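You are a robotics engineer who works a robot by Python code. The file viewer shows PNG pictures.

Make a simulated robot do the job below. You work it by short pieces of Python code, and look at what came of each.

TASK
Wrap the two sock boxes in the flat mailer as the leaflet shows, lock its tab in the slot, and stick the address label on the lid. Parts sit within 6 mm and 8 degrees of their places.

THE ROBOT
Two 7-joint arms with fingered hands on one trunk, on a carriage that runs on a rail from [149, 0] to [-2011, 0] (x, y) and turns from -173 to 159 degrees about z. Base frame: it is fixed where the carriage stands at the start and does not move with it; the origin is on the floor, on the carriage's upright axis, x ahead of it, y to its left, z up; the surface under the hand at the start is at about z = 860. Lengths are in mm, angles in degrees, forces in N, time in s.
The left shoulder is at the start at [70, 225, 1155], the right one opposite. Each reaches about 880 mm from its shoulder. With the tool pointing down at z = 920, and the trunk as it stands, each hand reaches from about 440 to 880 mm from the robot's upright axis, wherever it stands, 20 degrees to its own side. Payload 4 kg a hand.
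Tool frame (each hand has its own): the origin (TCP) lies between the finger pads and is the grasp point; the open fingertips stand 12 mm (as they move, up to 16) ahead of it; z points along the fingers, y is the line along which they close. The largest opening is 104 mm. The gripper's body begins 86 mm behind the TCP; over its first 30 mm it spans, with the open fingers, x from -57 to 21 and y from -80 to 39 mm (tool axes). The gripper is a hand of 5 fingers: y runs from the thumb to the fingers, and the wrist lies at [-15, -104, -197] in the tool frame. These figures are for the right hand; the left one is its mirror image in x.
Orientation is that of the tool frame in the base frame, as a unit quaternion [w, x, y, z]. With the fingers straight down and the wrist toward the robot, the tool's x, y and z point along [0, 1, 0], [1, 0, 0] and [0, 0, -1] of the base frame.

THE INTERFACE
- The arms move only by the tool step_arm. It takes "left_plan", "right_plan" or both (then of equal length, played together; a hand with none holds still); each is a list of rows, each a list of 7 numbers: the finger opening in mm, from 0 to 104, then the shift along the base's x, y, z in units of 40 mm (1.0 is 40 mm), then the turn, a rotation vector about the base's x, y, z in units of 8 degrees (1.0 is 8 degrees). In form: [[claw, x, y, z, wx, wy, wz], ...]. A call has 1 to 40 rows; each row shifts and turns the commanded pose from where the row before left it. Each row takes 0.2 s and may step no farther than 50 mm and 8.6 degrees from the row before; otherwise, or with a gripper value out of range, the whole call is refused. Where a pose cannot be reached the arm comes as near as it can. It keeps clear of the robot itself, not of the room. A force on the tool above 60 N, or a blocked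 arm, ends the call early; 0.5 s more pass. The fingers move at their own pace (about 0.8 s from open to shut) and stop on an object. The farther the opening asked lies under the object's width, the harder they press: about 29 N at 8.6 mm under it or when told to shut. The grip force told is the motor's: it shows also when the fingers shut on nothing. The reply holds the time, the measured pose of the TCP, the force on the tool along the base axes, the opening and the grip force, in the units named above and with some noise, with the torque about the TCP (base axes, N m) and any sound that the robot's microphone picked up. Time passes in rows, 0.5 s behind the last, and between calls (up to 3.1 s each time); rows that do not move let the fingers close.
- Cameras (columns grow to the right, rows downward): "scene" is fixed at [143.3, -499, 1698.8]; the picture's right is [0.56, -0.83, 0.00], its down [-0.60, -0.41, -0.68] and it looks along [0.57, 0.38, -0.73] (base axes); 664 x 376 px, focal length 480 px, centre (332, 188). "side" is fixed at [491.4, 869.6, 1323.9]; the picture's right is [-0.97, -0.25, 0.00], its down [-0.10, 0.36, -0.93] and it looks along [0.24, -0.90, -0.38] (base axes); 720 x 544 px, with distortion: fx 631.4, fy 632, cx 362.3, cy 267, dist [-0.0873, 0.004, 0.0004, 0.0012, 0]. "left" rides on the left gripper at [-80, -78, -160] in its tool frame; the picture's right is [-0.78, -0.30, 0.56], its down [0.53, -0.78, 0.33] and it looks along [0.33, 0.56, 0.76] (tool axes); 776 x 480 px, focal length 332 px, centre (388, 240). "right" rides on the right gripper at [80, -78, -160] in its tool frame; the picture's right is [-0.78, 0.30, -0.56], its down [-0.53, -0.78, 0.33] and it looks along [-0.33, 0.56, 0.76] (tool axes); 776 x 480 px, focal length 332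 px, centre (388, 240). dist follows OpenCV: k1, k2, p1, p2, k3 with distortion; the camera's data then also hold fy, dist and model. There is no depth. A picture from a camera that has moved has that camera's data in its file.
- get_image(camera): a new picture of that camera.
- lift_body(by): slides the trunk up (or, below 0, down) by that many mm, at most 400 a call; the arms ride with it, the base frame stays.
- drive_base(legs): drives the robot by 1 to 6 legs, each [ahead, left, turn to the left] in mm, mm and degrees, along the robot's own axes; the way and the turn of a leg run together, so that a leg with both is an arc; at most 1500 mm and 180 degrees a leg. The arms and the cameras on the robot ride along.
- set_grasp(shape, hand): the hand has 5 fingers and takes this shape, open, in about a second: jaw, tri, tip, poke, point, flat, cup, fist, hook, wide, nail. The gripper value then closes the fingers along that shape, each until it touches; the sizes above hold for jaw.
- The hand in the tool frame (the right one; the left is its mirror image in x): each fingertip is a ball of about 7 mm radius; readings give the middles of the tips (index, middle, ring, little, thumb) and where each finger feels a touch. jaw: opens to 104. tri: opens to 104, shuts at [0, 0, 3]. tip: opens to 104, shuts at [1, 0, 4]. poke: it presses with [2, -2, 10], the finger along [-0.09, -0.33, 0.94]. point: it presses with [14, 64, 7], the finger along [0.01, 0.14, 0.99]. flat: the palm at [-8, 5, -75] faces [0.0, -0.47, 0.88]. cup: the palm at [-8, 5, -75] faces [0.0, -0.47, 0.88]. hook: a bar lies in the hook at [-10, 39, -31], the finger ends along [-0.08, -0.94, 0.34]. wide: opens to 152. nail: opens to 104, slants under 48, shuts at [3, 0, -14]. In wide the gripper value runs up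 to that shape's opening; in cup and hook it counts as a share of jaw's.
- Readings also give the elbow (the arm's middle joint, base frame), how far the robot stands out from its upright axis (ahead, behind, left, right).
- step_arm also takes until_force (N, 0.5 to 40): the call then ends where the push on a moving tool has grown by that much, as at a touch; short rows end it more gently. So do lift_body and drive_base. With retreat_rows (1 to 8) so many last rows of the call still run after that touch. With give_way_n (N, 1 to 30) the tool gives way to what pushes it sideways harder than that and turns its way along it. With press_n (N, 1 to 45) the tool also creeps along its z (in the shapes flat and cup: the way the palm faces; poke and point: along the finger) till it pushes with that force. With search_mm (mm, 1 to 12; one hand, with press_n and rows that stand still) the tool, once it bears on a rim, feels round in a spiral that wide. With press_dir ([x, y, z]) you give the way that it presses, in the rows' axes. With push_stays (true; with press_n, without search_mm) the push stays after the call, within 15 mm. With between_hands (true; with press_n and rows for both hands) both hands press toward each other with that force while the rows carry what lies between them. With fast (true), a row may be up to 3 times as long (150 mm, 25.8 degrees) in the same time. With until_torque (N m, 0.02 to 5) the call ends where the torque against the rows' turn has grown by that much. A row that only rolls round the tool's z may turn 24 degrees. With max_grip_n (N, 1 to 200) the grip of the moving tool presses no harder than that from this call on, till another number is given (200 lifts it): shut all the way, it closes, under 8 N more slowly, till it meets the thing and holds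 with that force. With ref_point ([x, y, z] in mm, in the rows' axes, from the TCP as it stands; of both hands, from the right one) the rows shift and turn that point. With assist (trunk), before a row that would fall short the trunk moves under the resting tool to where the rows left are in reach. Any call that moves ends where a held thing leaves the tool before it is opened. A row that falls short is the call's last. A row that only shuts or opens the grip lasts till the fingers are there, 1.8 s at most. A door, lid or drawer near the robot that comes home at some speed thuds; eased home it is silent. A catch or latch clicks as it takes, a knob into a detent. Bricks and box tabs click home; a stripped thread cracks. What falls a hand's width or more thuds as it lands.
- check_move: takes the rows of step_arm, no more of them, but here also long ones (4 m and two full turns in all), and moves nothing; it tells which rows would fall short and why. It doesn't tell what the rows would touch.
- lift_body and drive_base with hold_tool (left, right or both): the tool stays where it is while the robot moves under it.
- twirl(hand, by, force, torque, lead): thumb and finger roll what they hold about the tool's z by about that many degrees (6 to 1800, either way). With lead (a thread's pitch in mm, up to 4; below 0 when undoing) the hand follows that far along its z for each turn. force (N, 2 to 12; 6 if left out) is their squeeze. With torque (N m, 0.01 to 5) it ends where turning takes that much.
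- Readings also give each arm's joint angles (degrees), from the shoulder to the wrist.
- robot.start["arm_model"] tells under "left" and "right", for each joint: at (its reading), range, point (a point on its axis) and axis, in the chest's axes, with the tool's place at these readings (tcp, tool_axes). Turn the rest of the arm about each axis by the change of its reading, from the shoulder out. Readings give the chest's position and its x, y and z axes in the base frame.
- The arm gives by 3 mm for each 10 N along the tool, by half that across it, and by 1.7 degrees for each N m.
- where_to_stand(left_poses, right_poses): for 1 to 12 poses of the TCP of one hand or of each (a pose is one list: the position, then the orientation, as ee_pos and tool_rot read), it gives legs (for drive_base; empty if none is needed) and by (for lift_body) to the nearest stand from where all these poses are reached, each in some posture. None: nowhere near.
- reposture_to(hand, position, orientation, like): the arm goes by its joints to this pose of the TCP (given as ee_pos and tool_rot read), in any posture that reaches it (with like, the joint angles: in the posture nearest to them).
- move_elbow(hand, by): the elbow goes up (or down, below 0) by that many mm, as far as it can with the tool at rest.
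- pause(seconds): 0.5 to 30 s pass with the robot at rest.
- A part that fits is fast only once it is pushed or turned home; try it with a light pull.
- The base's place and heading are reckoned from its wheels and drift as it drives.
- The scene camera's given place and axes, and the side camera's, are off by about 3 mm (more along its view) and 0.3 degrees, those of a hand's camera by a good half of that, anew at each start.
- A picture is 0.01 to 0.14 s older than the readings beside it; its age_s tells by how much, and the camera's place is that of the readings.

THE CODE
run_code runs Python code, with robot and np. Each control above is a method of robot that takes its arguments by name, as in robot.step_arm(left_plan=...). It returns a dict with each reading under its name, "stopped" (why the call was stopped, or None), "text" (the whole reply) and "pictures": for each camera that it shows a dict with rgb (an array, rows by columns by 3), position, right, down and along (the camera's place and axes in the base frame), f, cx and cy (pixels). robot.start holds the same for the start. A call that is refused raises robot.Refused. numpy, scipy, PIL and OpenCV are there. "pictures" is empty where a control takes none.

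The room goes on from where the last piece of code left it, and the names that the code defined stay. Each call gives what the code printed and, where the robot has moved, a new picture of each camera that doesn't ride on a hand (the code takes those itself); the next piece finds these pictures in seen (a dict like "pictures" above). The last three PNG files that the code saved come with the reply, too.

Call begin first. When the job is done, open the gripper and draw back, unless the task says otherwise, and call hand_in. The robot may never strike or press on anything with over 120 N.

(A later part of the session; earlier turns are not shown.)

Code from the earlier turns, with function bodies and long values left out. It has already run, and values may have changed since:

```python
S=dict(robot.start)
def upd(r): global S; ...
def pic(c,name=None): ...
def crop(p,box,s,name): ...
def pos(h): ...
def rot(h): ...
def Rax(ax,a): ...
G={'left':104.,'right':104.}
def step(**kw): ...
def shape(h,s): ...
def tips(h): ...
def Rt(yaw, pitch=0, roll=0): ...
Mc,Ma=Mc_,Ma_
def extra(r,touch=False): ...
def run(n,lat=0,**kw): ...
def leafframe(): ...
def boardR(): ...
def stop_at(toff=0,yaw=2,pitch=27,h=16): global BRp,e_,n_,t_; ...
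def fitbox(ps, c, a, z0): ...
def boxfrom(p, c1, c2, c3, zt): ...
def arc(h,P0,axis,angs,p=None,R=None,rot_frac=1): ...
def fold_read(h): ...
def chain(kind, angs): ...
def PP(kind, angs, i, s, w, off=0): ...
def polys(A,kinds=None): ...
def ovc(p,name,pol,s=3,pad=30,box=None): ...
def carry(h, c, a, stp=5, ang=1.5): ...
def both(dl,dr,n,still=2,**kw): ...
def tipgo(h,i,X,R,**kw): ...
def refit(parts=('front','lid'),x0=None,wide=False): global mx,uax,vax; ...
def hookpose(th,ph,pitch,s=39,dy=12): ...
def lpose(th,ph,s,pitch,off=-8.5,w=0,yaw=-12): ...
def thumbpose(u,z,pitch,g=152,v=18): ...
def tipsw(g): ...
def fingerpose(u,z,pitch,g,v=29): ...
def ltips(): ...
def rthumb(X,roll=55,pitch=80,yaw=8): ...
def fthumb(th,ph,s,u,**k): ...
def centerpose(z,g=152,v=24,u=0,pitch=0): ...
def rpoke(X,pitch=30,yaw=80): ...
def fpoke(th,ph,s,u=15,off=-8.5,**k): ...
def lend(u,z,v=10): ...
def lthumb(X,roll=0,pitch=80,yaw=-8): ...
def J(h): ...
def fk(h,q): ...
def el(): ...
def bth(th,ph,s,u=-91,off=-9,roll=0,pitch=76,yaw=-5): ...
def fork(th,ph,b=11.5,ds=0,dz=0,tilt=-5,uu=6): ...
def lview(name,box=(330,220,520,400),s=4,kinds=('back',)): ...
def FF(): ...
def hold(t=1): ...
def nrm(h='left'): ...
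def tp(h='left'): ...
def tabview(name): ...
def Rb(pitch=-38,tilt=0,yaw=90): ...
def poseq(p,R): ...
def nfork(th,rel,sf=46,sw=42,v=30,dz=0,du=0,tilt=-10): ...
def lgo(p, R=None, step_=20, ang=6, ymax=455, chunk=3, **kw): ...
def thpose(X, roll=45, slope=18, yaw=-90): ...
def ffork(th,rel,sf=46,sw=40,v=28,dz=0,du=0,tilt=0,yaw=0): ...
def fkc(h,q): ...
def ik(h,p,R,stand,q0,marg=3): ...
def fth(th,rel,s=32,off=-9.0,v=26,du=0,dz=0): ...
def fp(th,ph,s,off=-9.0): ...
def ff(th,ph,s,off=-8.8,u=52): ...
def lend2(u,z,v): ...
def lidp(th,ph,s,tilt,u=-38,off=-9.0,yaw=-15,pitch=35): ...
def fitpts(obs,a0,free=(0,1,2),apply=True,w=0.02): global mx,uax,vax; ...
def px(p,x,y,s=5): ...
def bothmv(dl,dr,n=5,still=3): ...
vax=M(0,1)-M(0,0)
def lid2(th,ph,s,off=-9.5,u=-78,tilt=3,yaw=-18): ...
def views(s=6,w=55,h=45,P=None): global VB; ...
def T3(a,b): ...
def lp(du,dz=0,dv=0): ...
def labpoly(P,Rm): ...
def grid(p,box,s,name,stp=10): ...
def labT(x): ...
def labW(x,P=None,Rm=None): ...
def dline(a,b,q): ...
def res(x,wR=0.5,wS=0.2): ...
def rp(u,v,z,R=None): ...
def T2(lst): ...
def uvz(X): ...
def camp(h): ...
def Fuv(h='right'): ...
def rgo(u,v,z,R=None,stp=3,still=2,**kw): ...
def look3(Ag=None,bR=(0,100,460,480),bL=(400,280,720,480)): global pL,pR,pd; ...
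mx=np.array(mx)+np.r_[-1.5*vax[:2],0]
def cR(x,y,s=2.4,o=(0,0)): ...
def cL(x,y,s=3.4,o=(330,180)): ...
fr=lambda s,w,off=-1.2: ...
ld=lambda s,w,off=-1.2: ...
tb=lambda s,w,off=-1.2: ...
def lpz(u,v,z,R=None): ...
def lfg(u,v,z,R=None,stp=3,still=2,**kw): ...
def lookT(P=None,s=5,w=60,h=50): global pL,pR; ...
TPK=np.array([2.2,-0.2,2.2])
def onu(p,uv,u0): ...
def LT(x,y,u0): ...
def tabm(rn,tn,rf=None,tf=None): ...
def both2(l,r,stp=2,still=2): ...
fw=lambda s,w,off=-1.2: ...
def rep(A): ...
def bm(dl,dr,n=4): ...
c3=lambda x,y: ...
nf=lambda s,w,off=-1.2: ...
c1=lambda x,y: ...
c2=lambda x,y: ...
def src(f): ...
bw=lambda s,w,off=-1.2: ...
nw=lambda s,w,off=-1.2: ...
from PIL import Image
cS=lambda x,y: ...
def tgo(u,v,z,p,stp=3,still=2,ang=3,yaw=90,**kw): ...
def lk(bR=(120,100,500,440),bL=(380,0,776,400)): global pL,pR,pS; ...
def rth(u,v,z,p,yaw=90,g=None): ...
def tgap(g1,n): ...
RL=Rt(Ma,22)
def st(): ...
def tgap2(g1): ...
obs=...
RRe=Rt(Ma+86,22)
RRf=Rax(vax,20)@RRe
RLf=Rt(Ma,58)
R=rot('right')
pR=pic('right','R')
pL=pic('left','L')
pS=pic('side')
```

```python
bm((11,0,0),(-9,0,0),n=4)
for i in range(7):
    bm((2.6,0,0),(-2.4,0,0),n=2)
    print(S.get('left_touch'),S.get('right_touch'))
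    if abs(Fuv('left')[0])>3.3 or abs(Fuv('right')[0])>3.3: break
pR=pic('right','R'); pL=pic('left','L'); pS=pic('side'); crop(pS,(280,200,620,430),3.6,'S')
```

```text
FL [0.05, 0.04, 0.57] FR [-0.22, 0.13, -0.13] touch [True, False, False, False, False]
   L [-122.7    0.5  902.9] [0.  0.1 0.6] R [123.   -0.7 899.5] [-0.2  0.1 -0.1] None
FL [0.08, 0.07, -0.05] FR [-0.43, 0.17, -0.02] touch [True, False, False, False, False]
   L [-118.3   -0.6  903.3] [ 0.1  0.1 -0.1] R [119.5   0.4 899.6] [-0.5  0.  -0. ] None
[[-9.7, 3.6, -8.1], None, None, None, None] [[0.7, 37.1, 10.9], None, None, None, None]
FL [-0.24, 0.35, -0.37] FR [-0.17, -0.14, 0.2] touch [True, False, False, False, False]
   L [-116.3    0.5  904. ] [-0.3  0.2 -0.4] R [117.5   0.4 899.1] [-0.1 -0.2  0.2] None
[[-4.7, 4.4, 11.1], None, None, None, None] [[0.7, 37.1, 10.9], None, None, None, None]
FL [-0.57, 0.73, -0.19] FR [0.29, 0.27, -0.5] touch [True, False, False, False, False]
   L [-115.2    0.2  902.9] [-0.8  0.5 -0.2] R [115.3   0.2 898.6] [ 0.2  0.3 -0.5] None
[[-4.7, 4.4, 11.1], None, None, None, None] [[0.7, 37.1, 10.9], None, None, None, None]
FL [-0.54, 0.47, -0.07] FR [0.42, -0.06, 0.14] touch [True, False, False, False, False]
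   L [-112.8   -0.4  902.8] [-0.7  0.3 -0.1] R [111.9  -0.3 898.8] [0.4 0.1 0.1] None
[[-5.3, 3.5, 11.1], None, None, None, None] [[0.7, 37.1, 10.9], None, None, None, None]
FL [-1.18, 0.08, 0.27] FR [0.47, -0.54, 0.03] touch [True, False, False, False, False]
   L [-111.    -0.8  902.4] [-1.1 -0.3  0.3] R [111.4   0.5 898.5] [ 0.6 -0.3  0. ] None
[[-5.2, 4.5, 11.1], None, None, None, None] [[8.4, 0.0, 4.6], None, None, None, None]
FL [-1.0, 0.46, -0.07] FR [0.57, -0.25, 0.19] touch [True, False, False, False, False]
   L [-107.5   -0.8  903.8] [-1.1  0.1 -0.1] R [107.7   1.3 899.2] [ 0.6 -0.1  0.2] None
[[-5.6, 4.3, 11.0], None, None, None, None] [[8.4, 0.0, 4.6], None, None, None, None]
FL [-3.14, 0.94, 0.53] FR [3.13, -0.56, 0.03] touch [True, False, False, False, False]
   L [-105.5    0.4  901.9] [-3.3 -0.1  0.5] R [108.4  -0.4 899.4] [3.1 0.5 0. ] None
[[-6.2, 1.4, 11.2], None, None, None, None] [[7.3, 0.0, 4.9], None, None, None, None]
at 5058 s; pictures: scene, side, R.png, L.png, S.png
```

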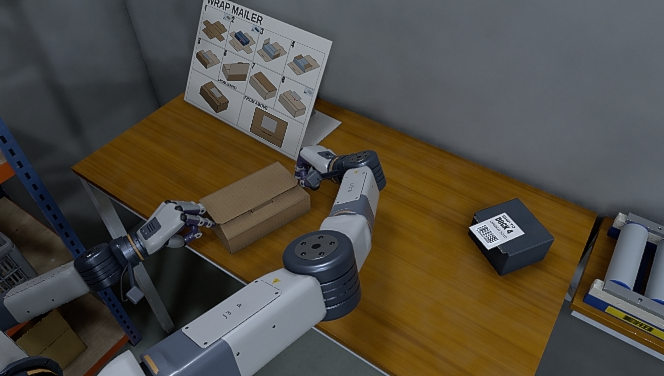

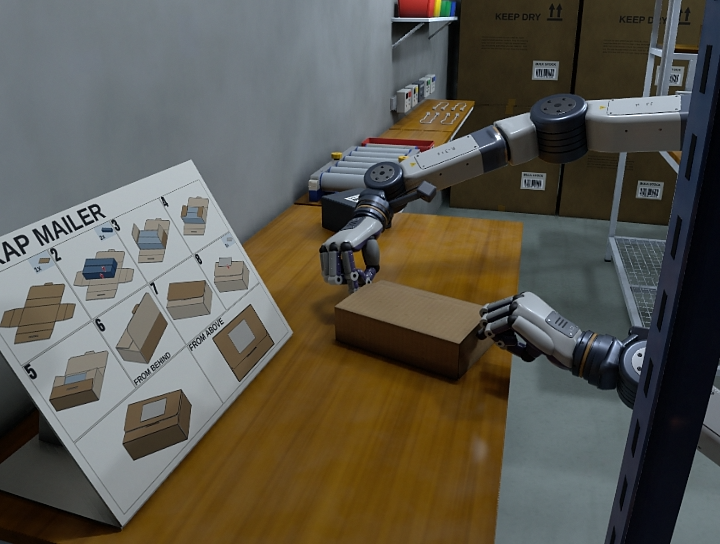

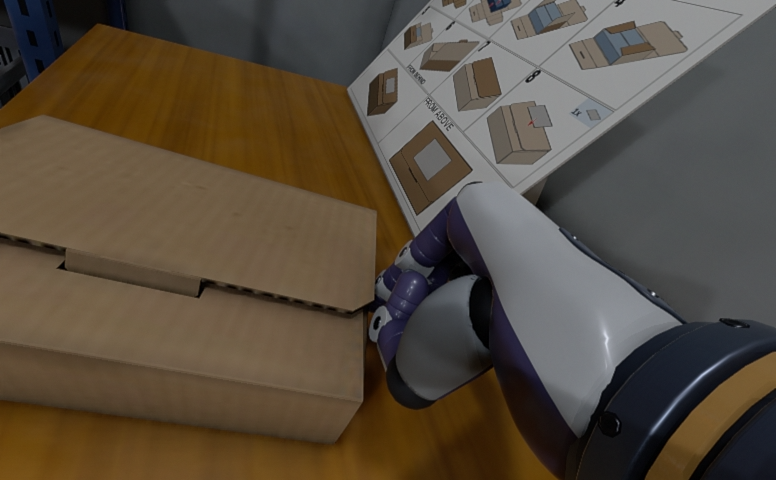

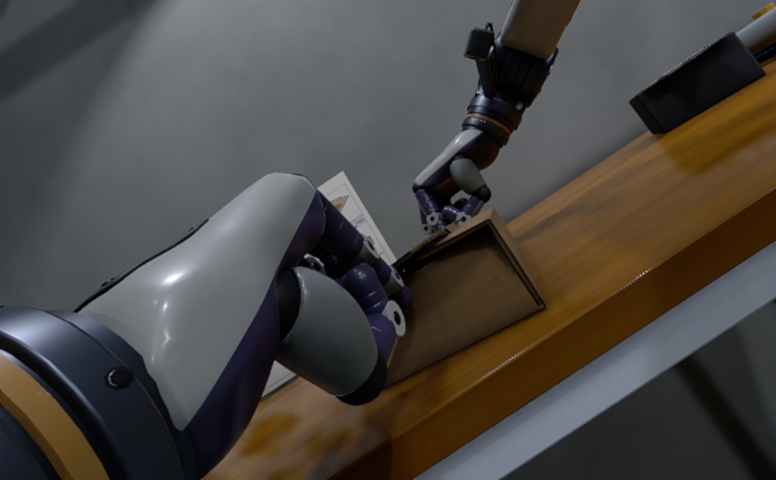

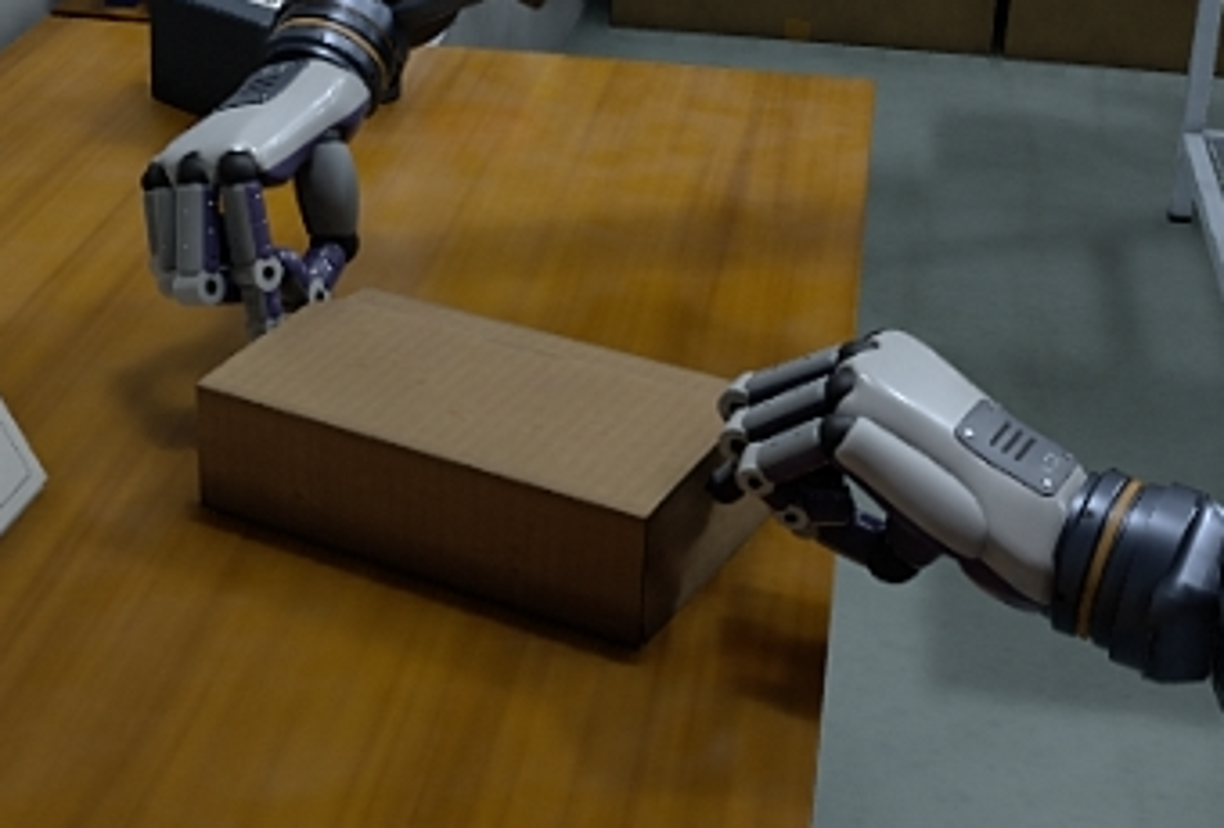

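```python
extra(upd(robot.pause(seconds=10)))
bm((-4,0,0),(4,0,0),n=6)
bm((-6,0,0),(6,0,0),n=12)
bm((-6,0,0),(6,0,0),n=10)
bm((-12,0,0),(10,0,0),n=5)
pR=pic('right'); pL=pic('left'); pS=pic('side'); crop(pS,(300,240,540,400),5,'S'); grid(pR,(120,150,440,460),3.6,'R',20); grid(pL,(360,170,600,400),4.5,'L',20)
```

```text
FL [-0.04, 0.05, 0.21] FR [1.09, 0.19, 0.08] touch [True, False, False, False, False]
   L [-107.6    1.2  902.6] [-0.1  0.   0.2] R [110.8   4.3 899. ] [1.  0.5 0.1] None
FL [-0.27, -0.05, 0.14] FR [-0.43, -0.16, 0.01] touch [True, False, False, False, False]
   L [-114.     0.7  902.9] [-0.2 -0.1  0.1] R [115.4   0.8 899.2] [-0.3 -0.3  0. ] None
FL [0.45, 0.22, 0.07] FR [0.14, 0.08, 0.09] touch [True, False, False, False, False]
   L [-120.6    0.2  901.9] [0.3 0.4 0.1] R [121.8  -0.1 898.7] [0.1 0.1 0.1] None
FL [-0.31, 0.2, -0.14] FR [-0.58, 0.23, -0.45] touch [True, False, False, False, False]
   L [-132.9   -1.   902.6] [-0.4  0.1 -0.1] R [133.    0.4 899.9] [-0.6  0.  -0.5] None
at 5077 s; pictures: scene, side, S.png, R.png, L.png
```

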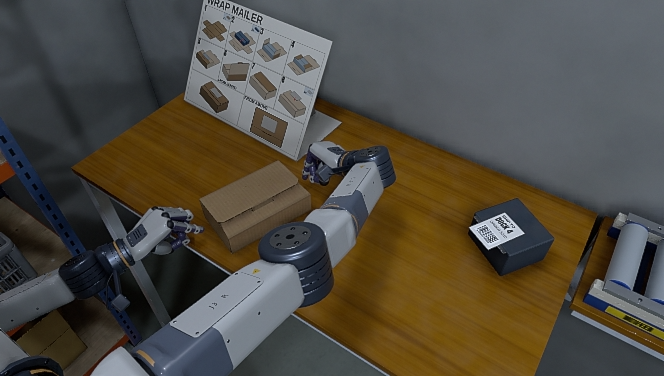

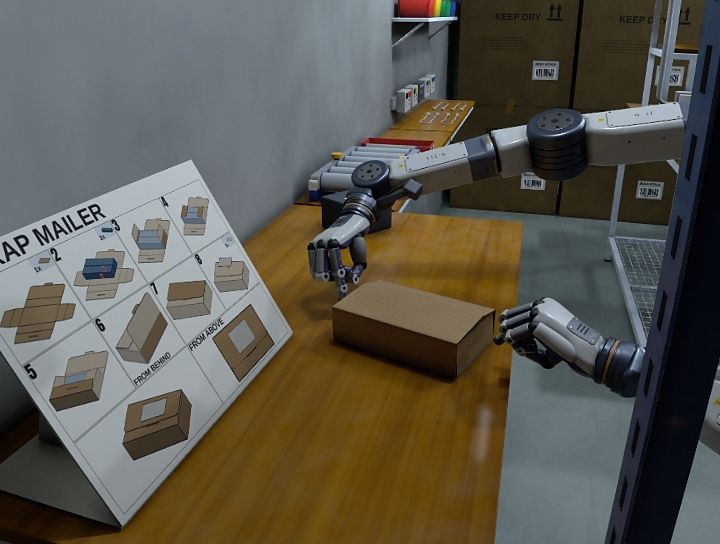

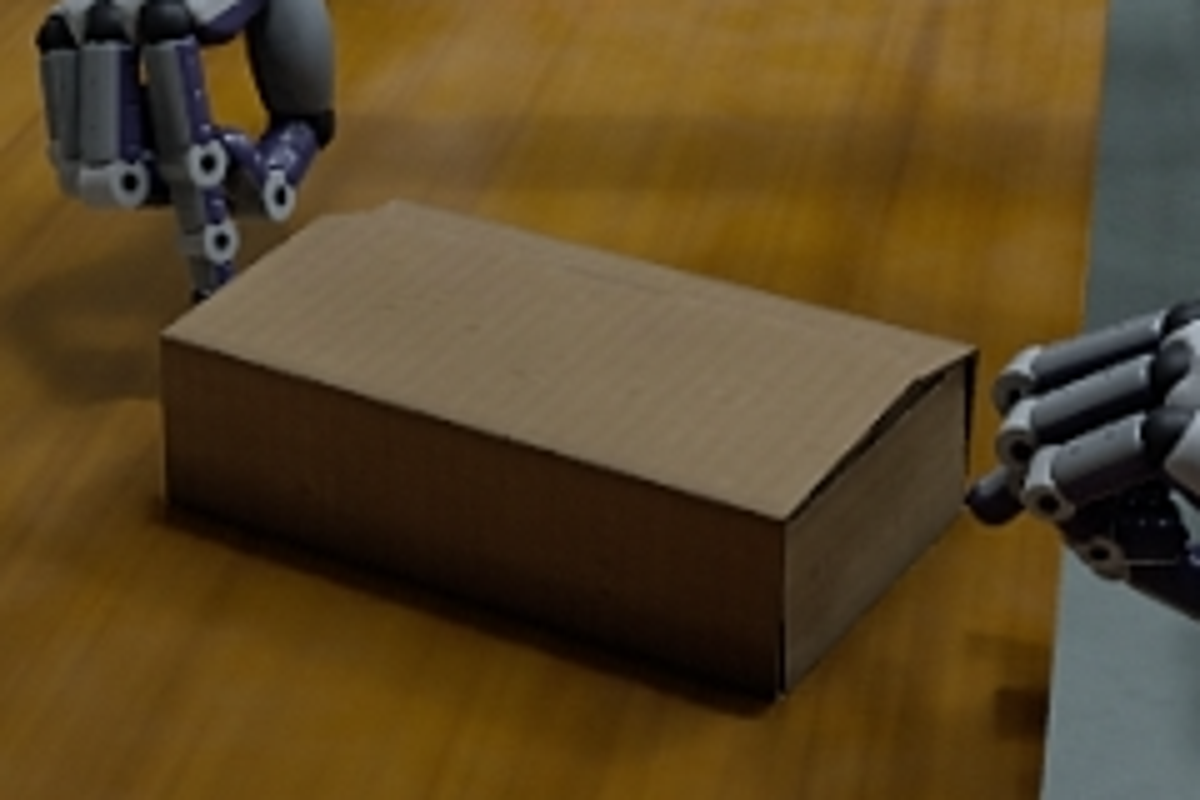

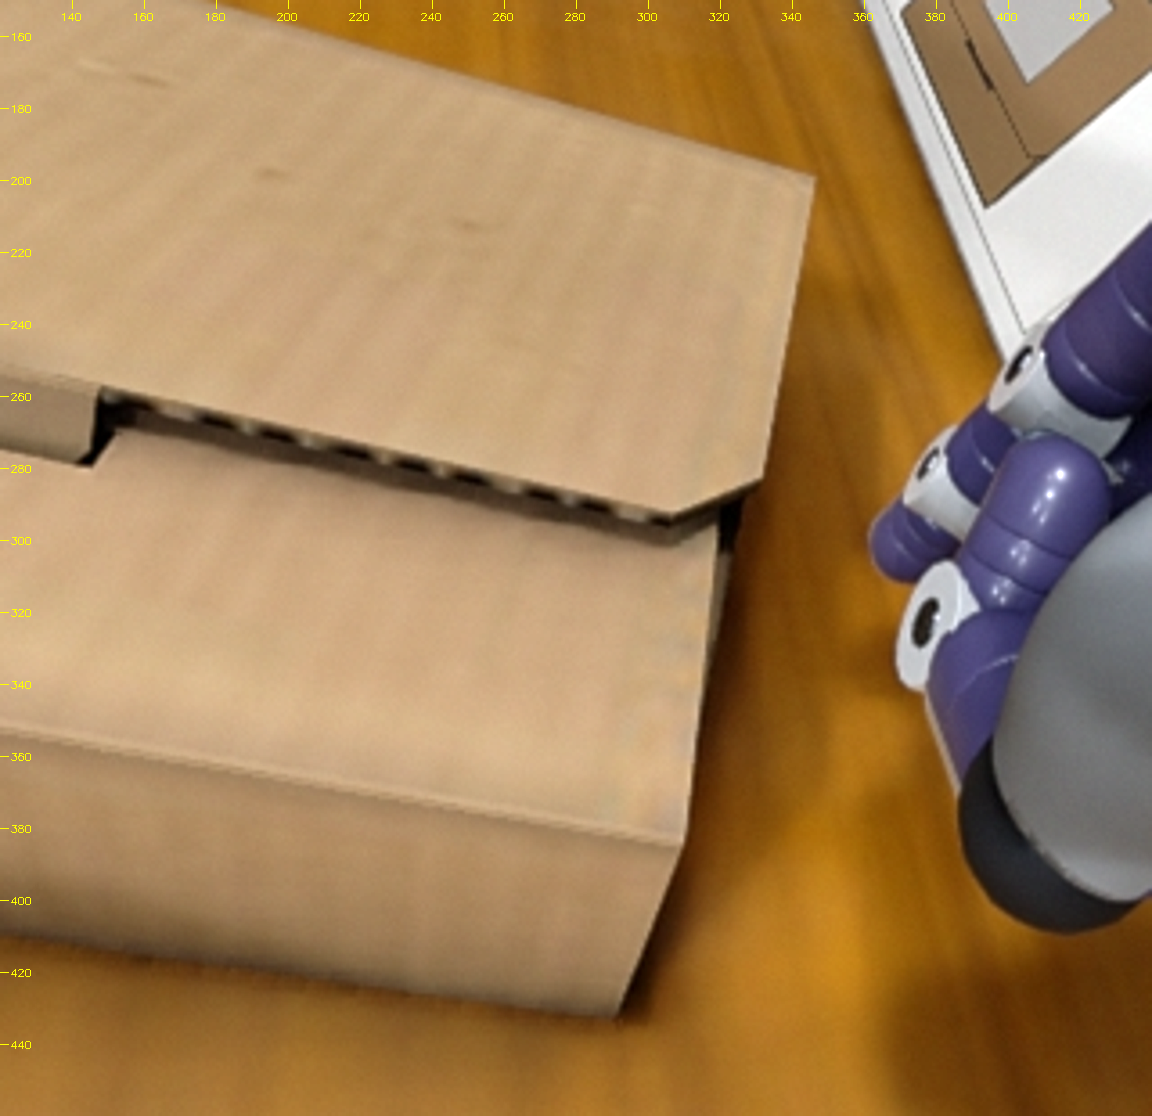

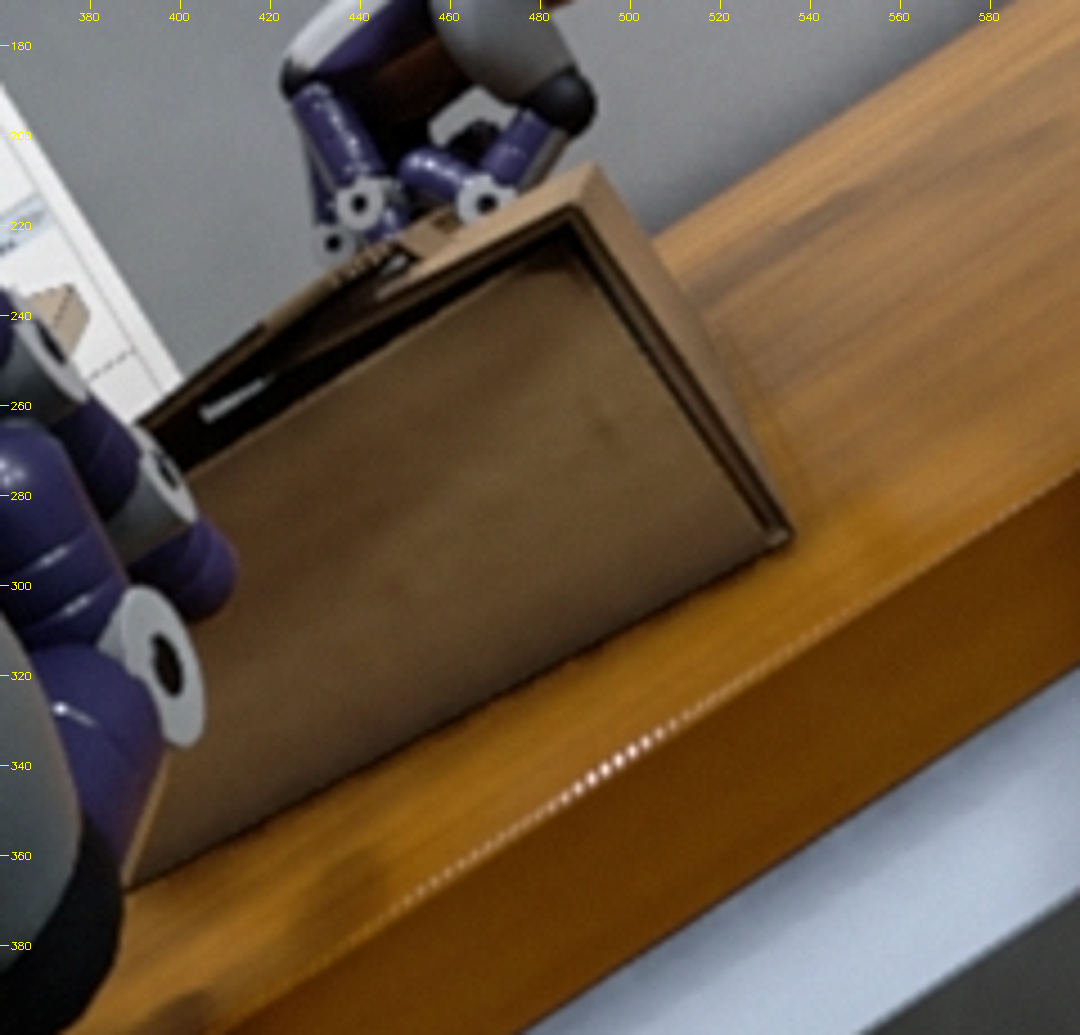

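```python
p0=pic('right'); q0=pic('left')
for i in range(2): extra(upd(robot.pause(seconds=30)))
p1=pic('right'); q1=pic('left')
def side_by(ps,box,s,name):
    ims=[Image.fromarray(p['rgb'][box[1]:box[3],box[0]:box[2]]).resize((int((box[2]-box[0])*s),int((box[3]-box[1])*s)),Image.LANCZOS) for p in ps]
    W=ims[0].width; H=ims[0].height
    o=Image.new('RGB',(W,H*len(ims)))
    for i,im in enumerate(ims): o.paste(im,(0,H*i))
    o.save(name+'.png')
side_by([p0,p1],(0,220,340,320),4,'D')
side_by([q0,q1],(380,200,520,290),7,'E')
```

```text
at 5137 s; pictures: scene, side, D.png, E.png
```

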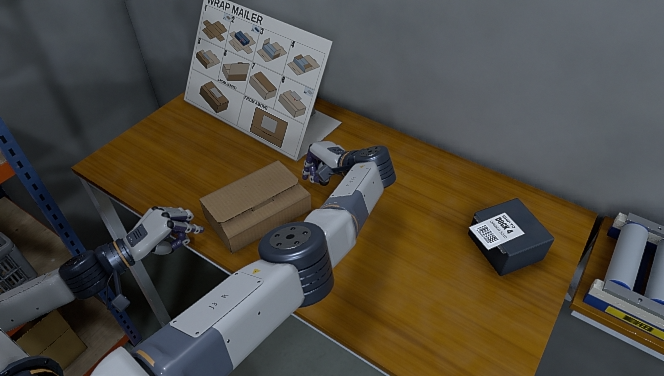

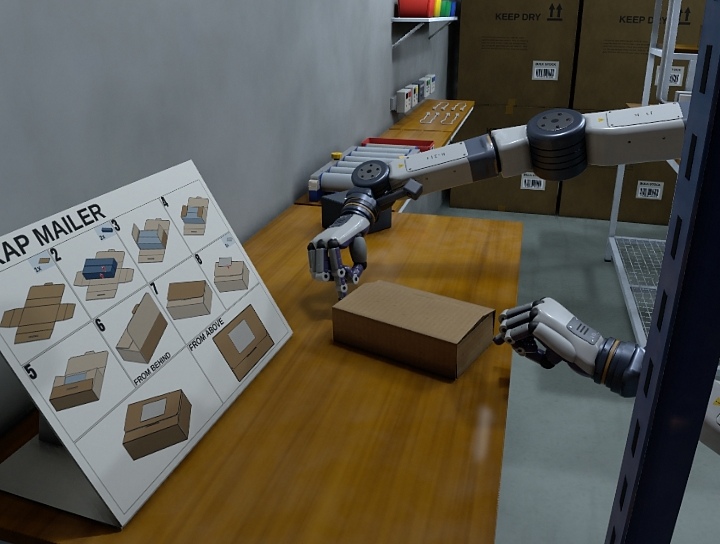

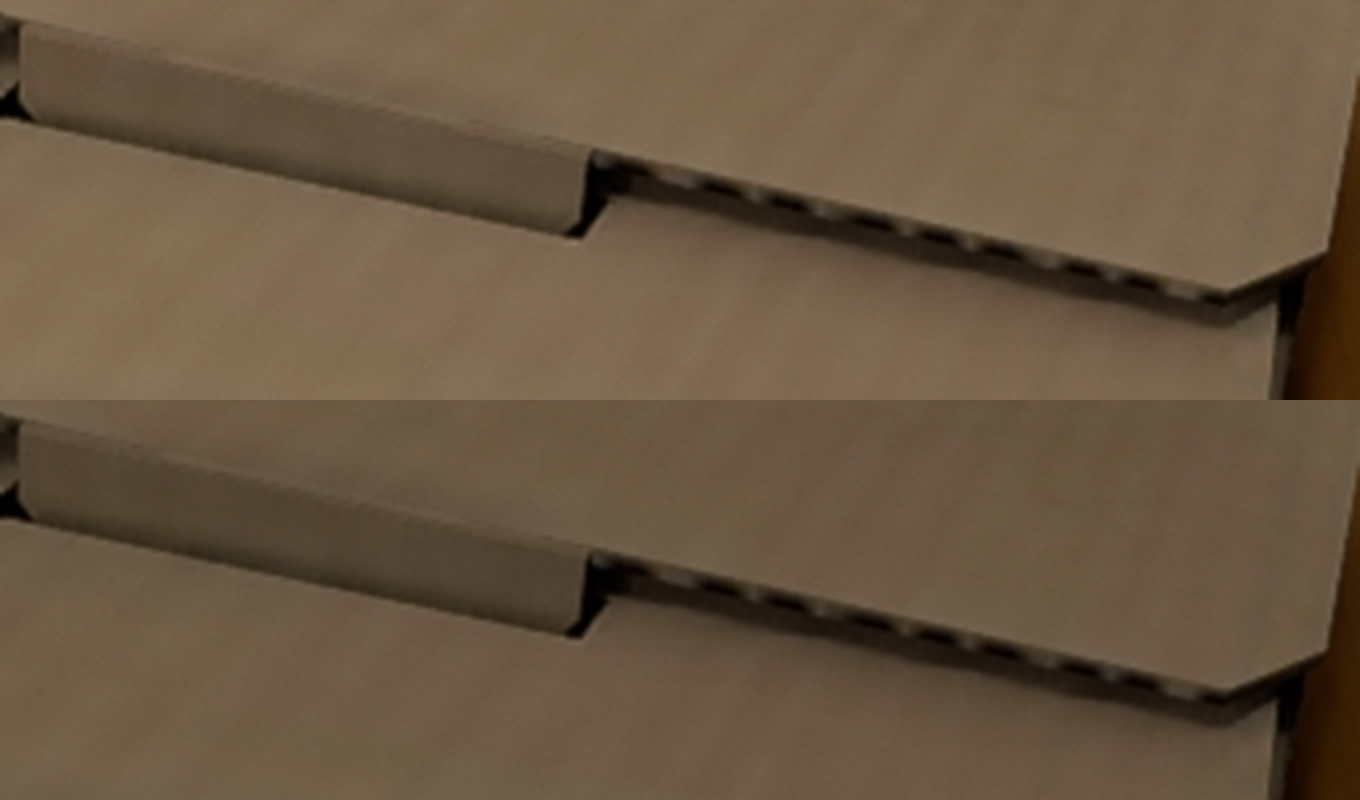

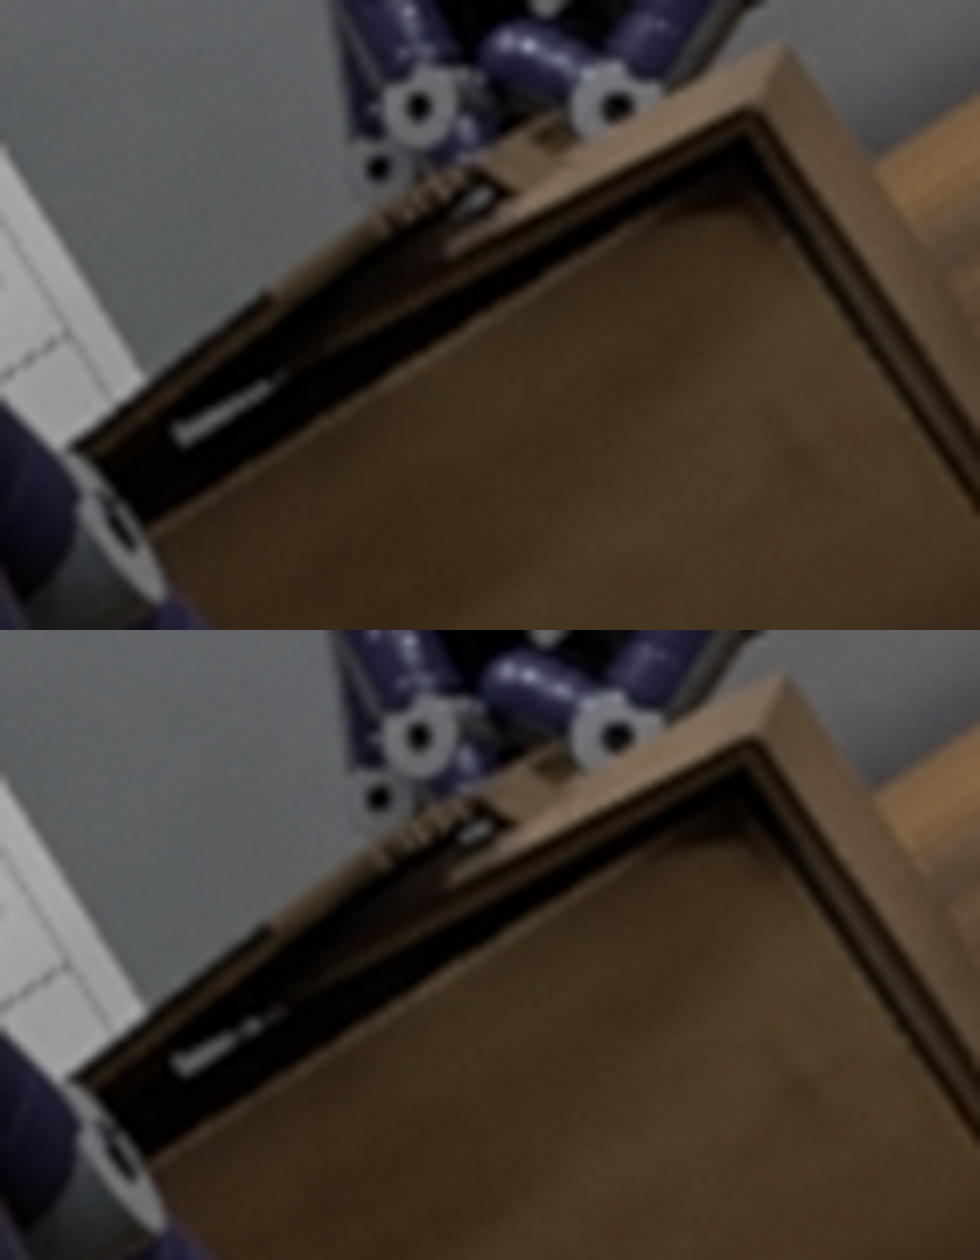

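```python
RR=Rt(Ma+88,28)
rgo(135,0,960,R=RRe,stp=8)
rgo(40,-18,960,R=RR,stp=10)
rgo(20,-18,938,R=RR,stp=6)
lfg(-150,25,905,R=RLf,stp=5)
qs=[pic('left')]; ps=[pic('right')]
def fm(sec=1.5):
    r=upd(robot.pause(seconds=sec)); extra(r)
    return np.array(Fuv('right')), uvz(tips('right')[0])
for z in (934,932,930,928,926,924,922):
    rgo(20,-18,z,R=RR,stp=2,still=3)
    if Fuv('right')[2]>7: break
qs.append(pic('left')); ps.append(pic('right'))
side_by(qs,(400,170,600,300),5,'E'); side_by(ps,(200,220,440,350),4.5,'D')
```

```text
[133.9   1.9 960.3] F [-0.1 -0.1  0.3] None
[ 39.6 -18.2 958.7] F [-0.   0.2 -0.1] None
[ 19.  -15.3 939.5] F [-0.2 -0.1  0.3] None
L [-150.1   27.3  905.8] F [ 0.   0.4 -0. ] None [22.2, 371.5, 867.4]
[ 20.5 -16.  933.4] F [-0.2 -0.   0.1] None
[ 18.9 -17.2 932.1] F [-0.1 -0.   0.1] None
[ 19.9 -17.1 931.1] F [-0.3 -0.   1.4] None
[ 18.7 -14.1 927.5] F [-0.2 -1.4  3.3] None
[ 20.5 -17.4 925.7] F [-0.7 -0.1  3.6] None
[ 21.  -17.2 925.5] F [-0.1 -0.8  4.8] None
[ 20.3 -16.1 923.6] F [ 0.  -1.8  8.5] None
at 5154 s; pictures: scene, side, E.png, D.png
```

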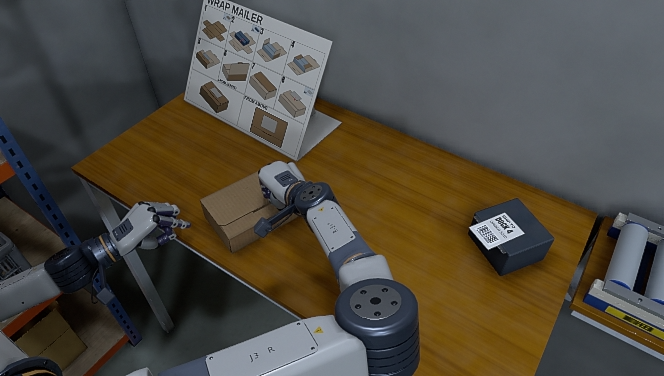

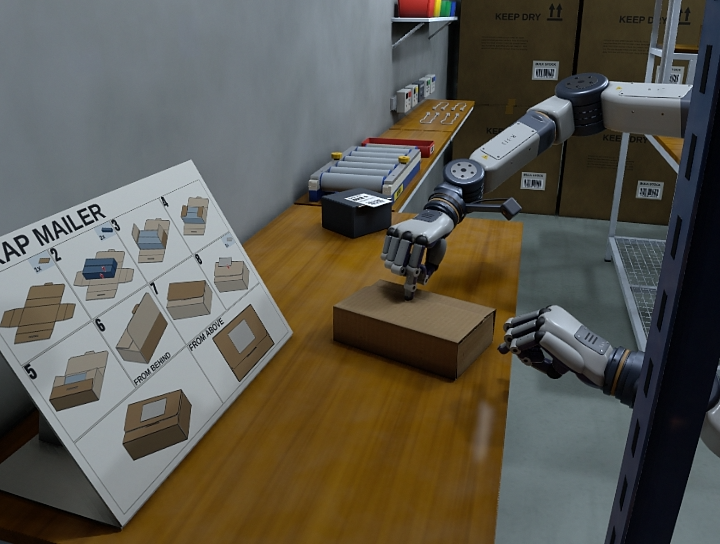

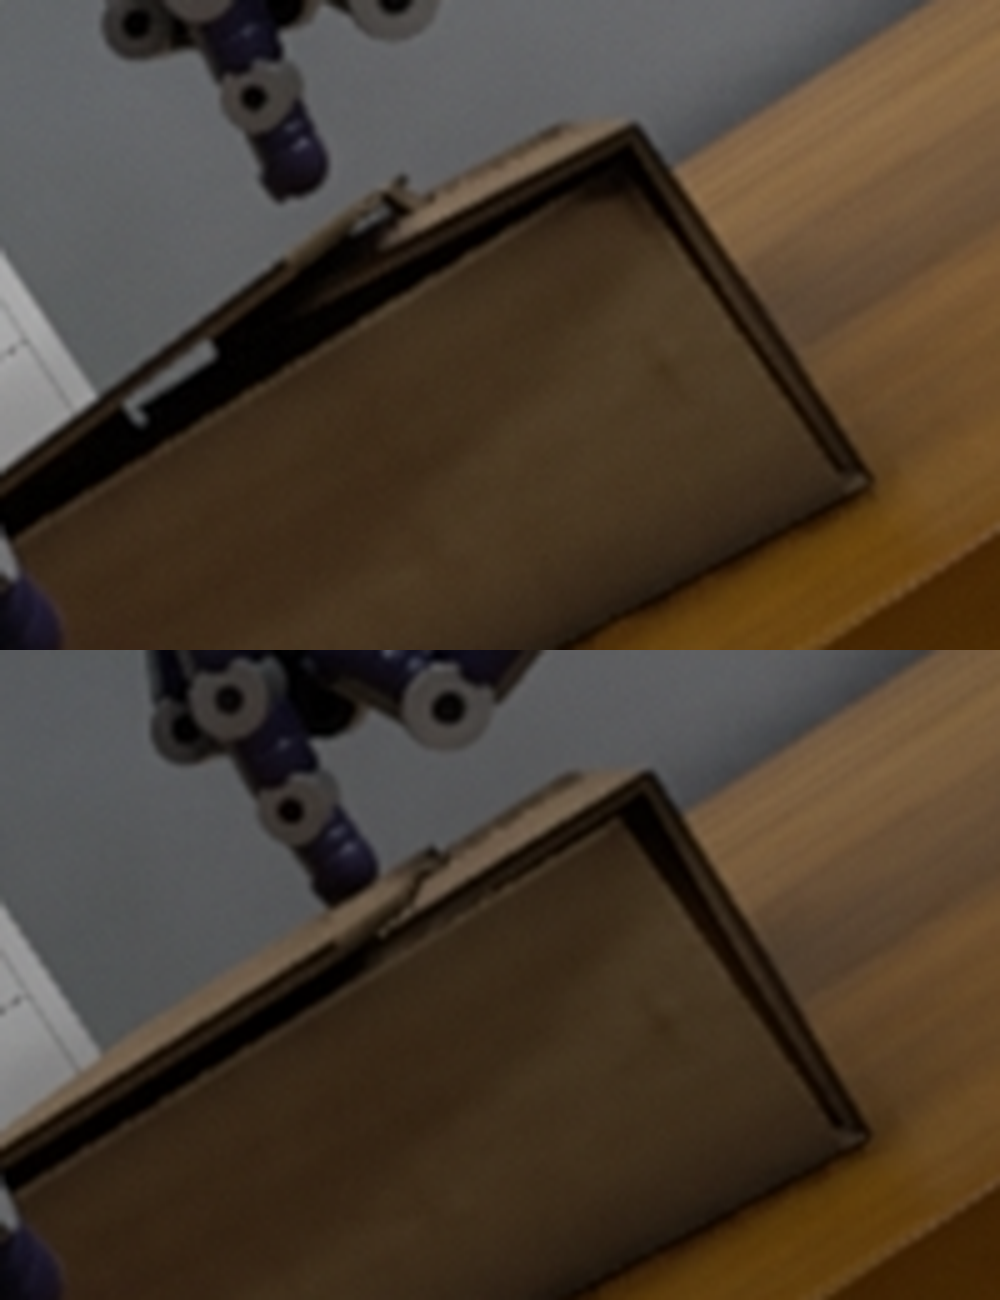

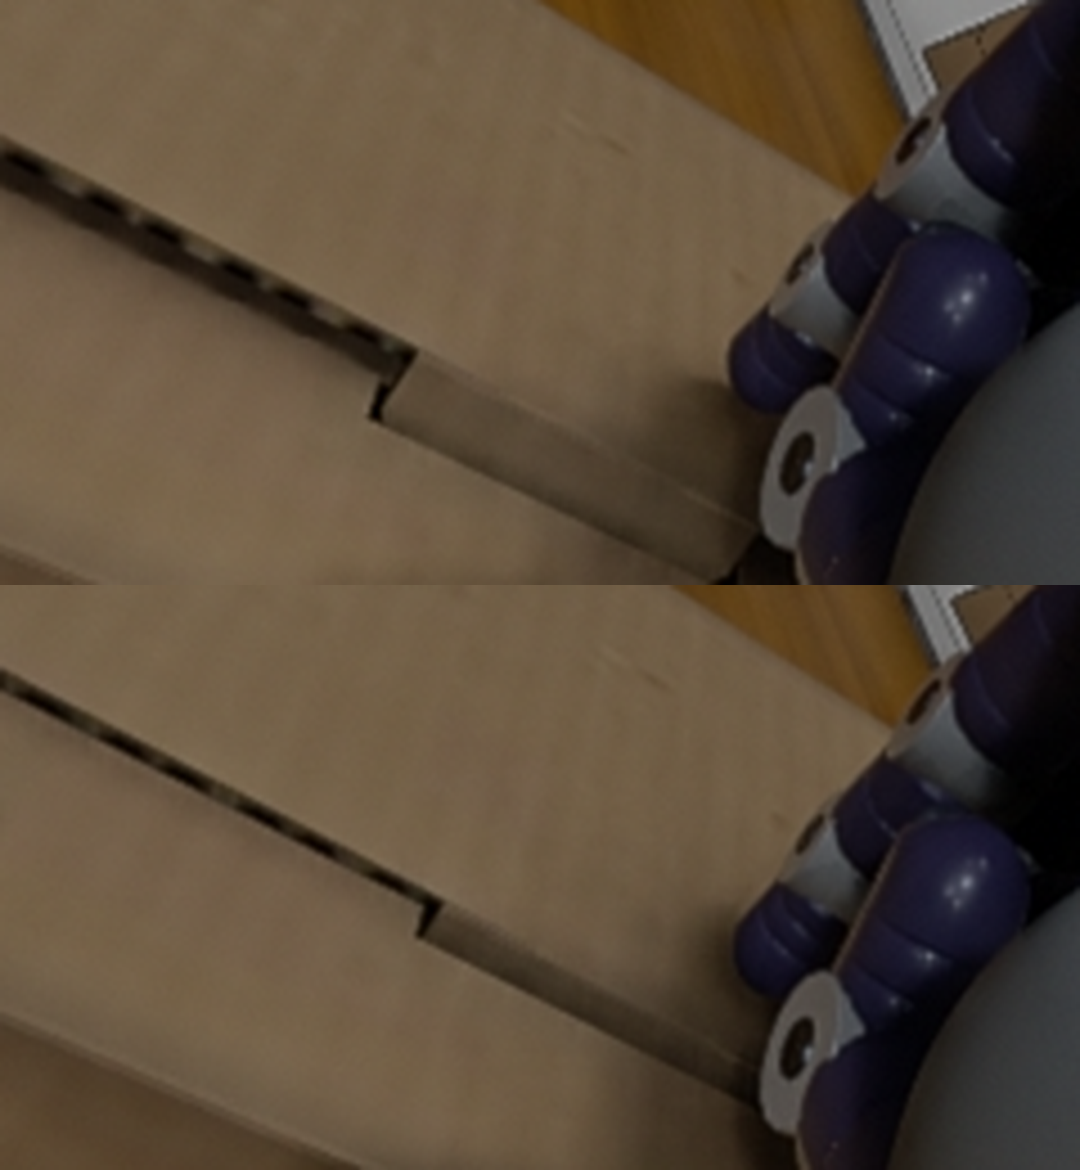

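```python
qs=[];ps=[]
def up(h,dz,n=1):
    step(**{h+'_plan':[[G[h],0,0,dz/40/n,0,0,0]]*n})
for k in range(6):
    up('right',1.2)
    f1,t1=fm(2); f2,t2=fm(8)
    print(k,'z',t1[2],t2[2],'F',f1,f2)
    if k in (2,3,4,5): qs.append(pic('left')); ps.append(pic('right'))
side_by(qs,(420,180,560,250),5,'E'); side_by(ps,(230,250,400,340),3.8,'D')
```

```text
0 z 921.4 924.1 F [-1.   0.5  8.3] [-0.1 -0.3  6.1]
1 z 923.0 922.9 F [0.9 1.8 4.7] [0.2 1.1 4.7]
2 z 924.0 924.1 F [ 0.  -0.5  3.5] [0.1 0.4 3.5]
3 z 925.2 925.5 F [0.6 1.1 3. ] [-1.1  0.8  4.6]
4 z 925.6 925.2 F [-0.4  0.8  2.6] [-0.1  0.1  2. ]
5 z 923.6 925.2 F [0.  0.3 0.3] [0.1 0.1 0.3]
at 5217 s; pictures: scene, side, E.png, D.png
```

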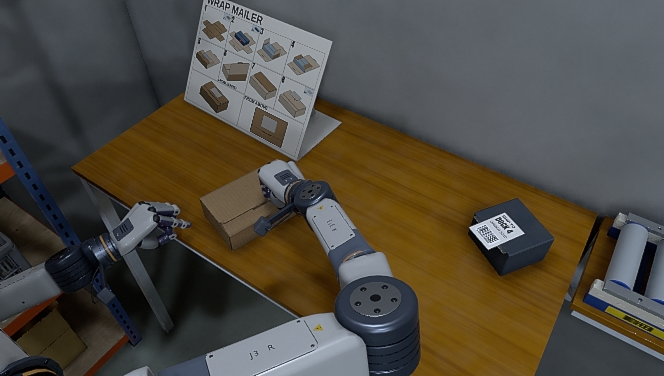

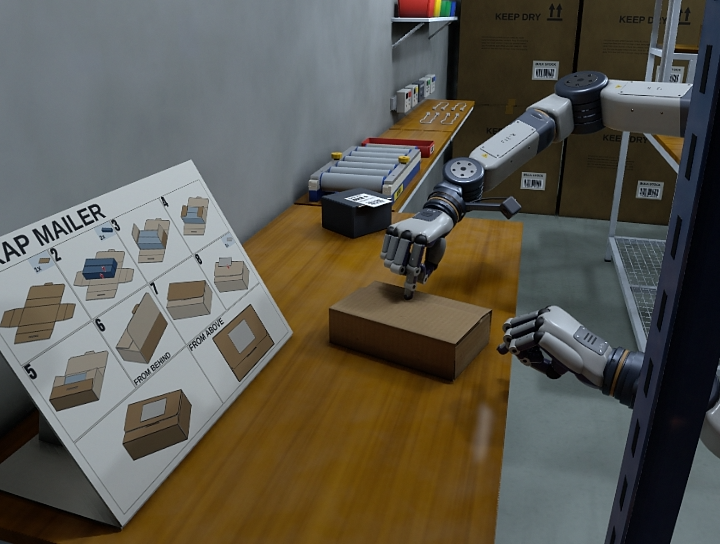

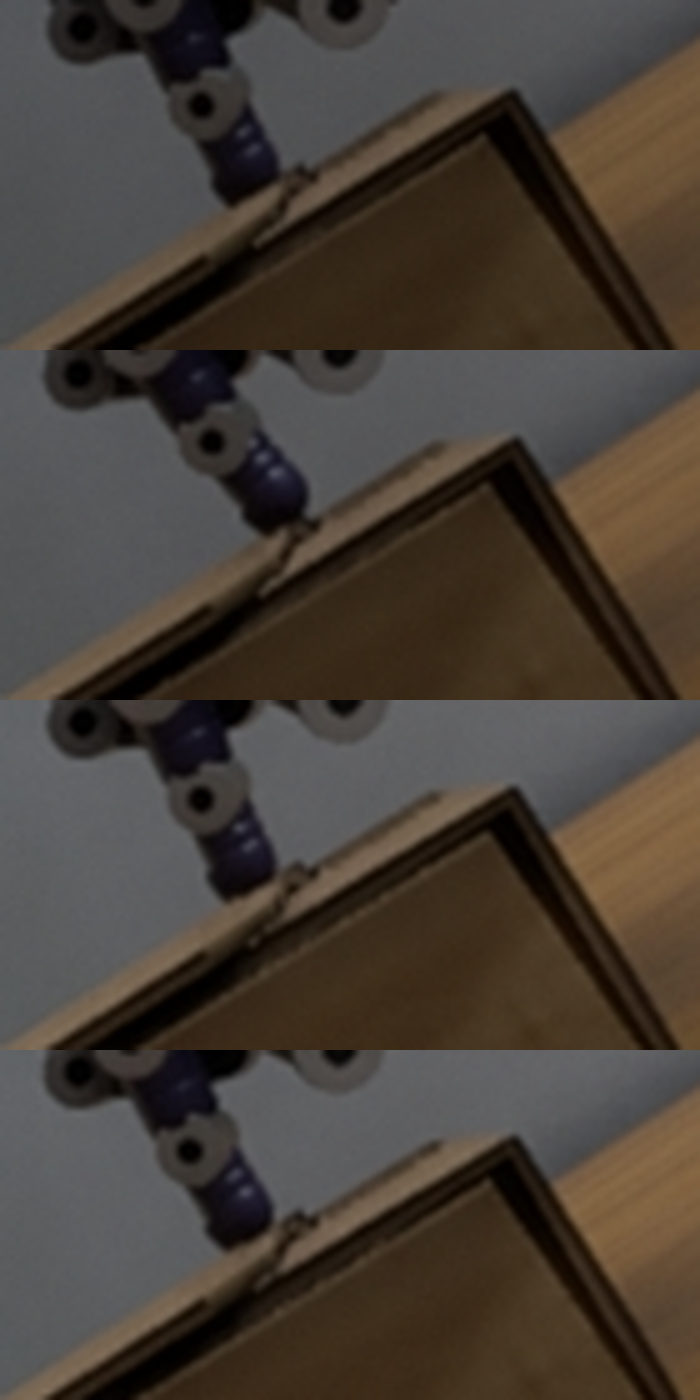

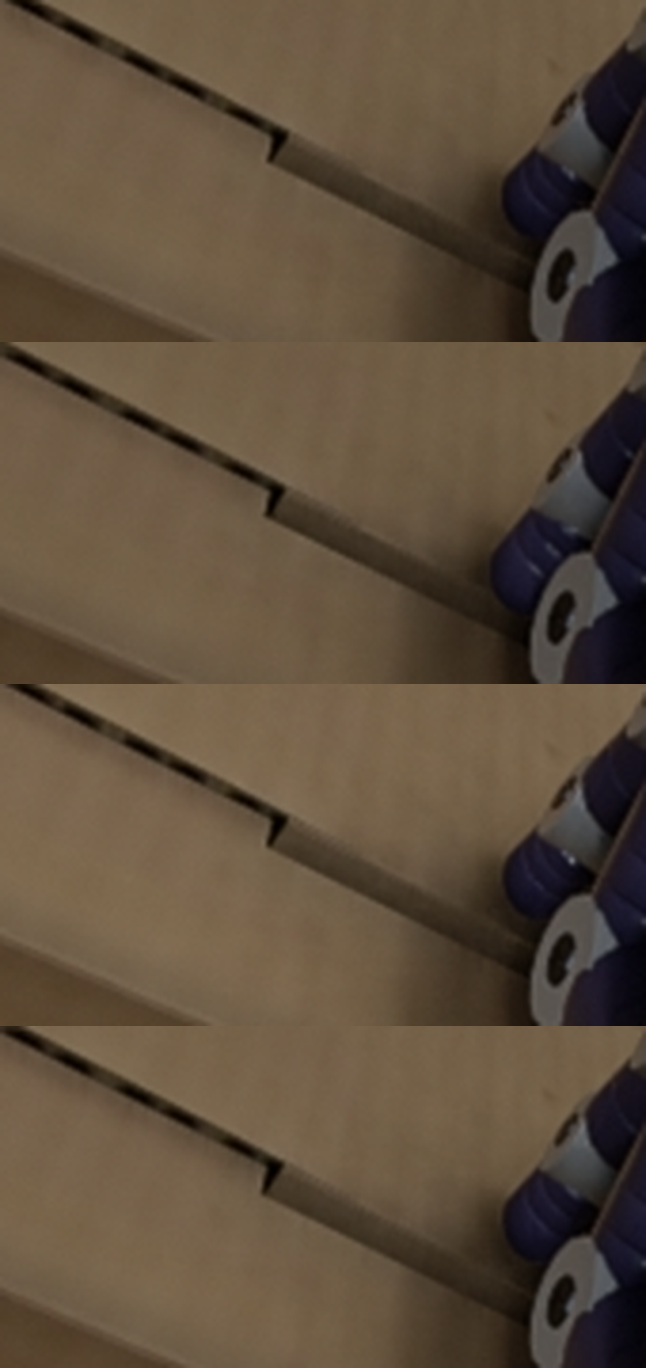

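```python
qs=[];ps=[]
for k in range(4):
    up('right',1.3)
    f1,t1=fm(2); f2,t2=fm(20)
    print(k,'z',t1[2],t2[2],'F',f1,f2,S.get('right_touch'))
    qs.append(pic('left')); ps.append(pic('right'))
side_by(qs,(420,180,560,250),5,'E'); side_by(ps,(230,250,400,340),3.8,'D')
pS=pic('side'); crop(pS,(300,240,540,400),5,'S')
```

```text
0 z 925.8 925.8 F [ 0.1  0.1 -0. ] [-0.  0.  0.] [[2.7, -3.5, 8.0], None, None, None, None]
1 z 926.4 926.4 F [-0.1 -0.   0.1] [ 0.  -0.1 -0. ] [[2.7, -3.5, 8.0], None, None, None, None]
2 z 927.2 927.2 F [-0.   0.1  0.2] [-0. -0.  0.] [[2.7, -3.5, 8.0], None, None, None, None]
3 z 928.0 928.1 F [-0.1 -0.   0.1] [-0. -0. -0.] [[2.7, -3.5, 8.0], None, None, None, None]
at 5307 s; pictures: scene, side, E.png, D.png, S.png
```

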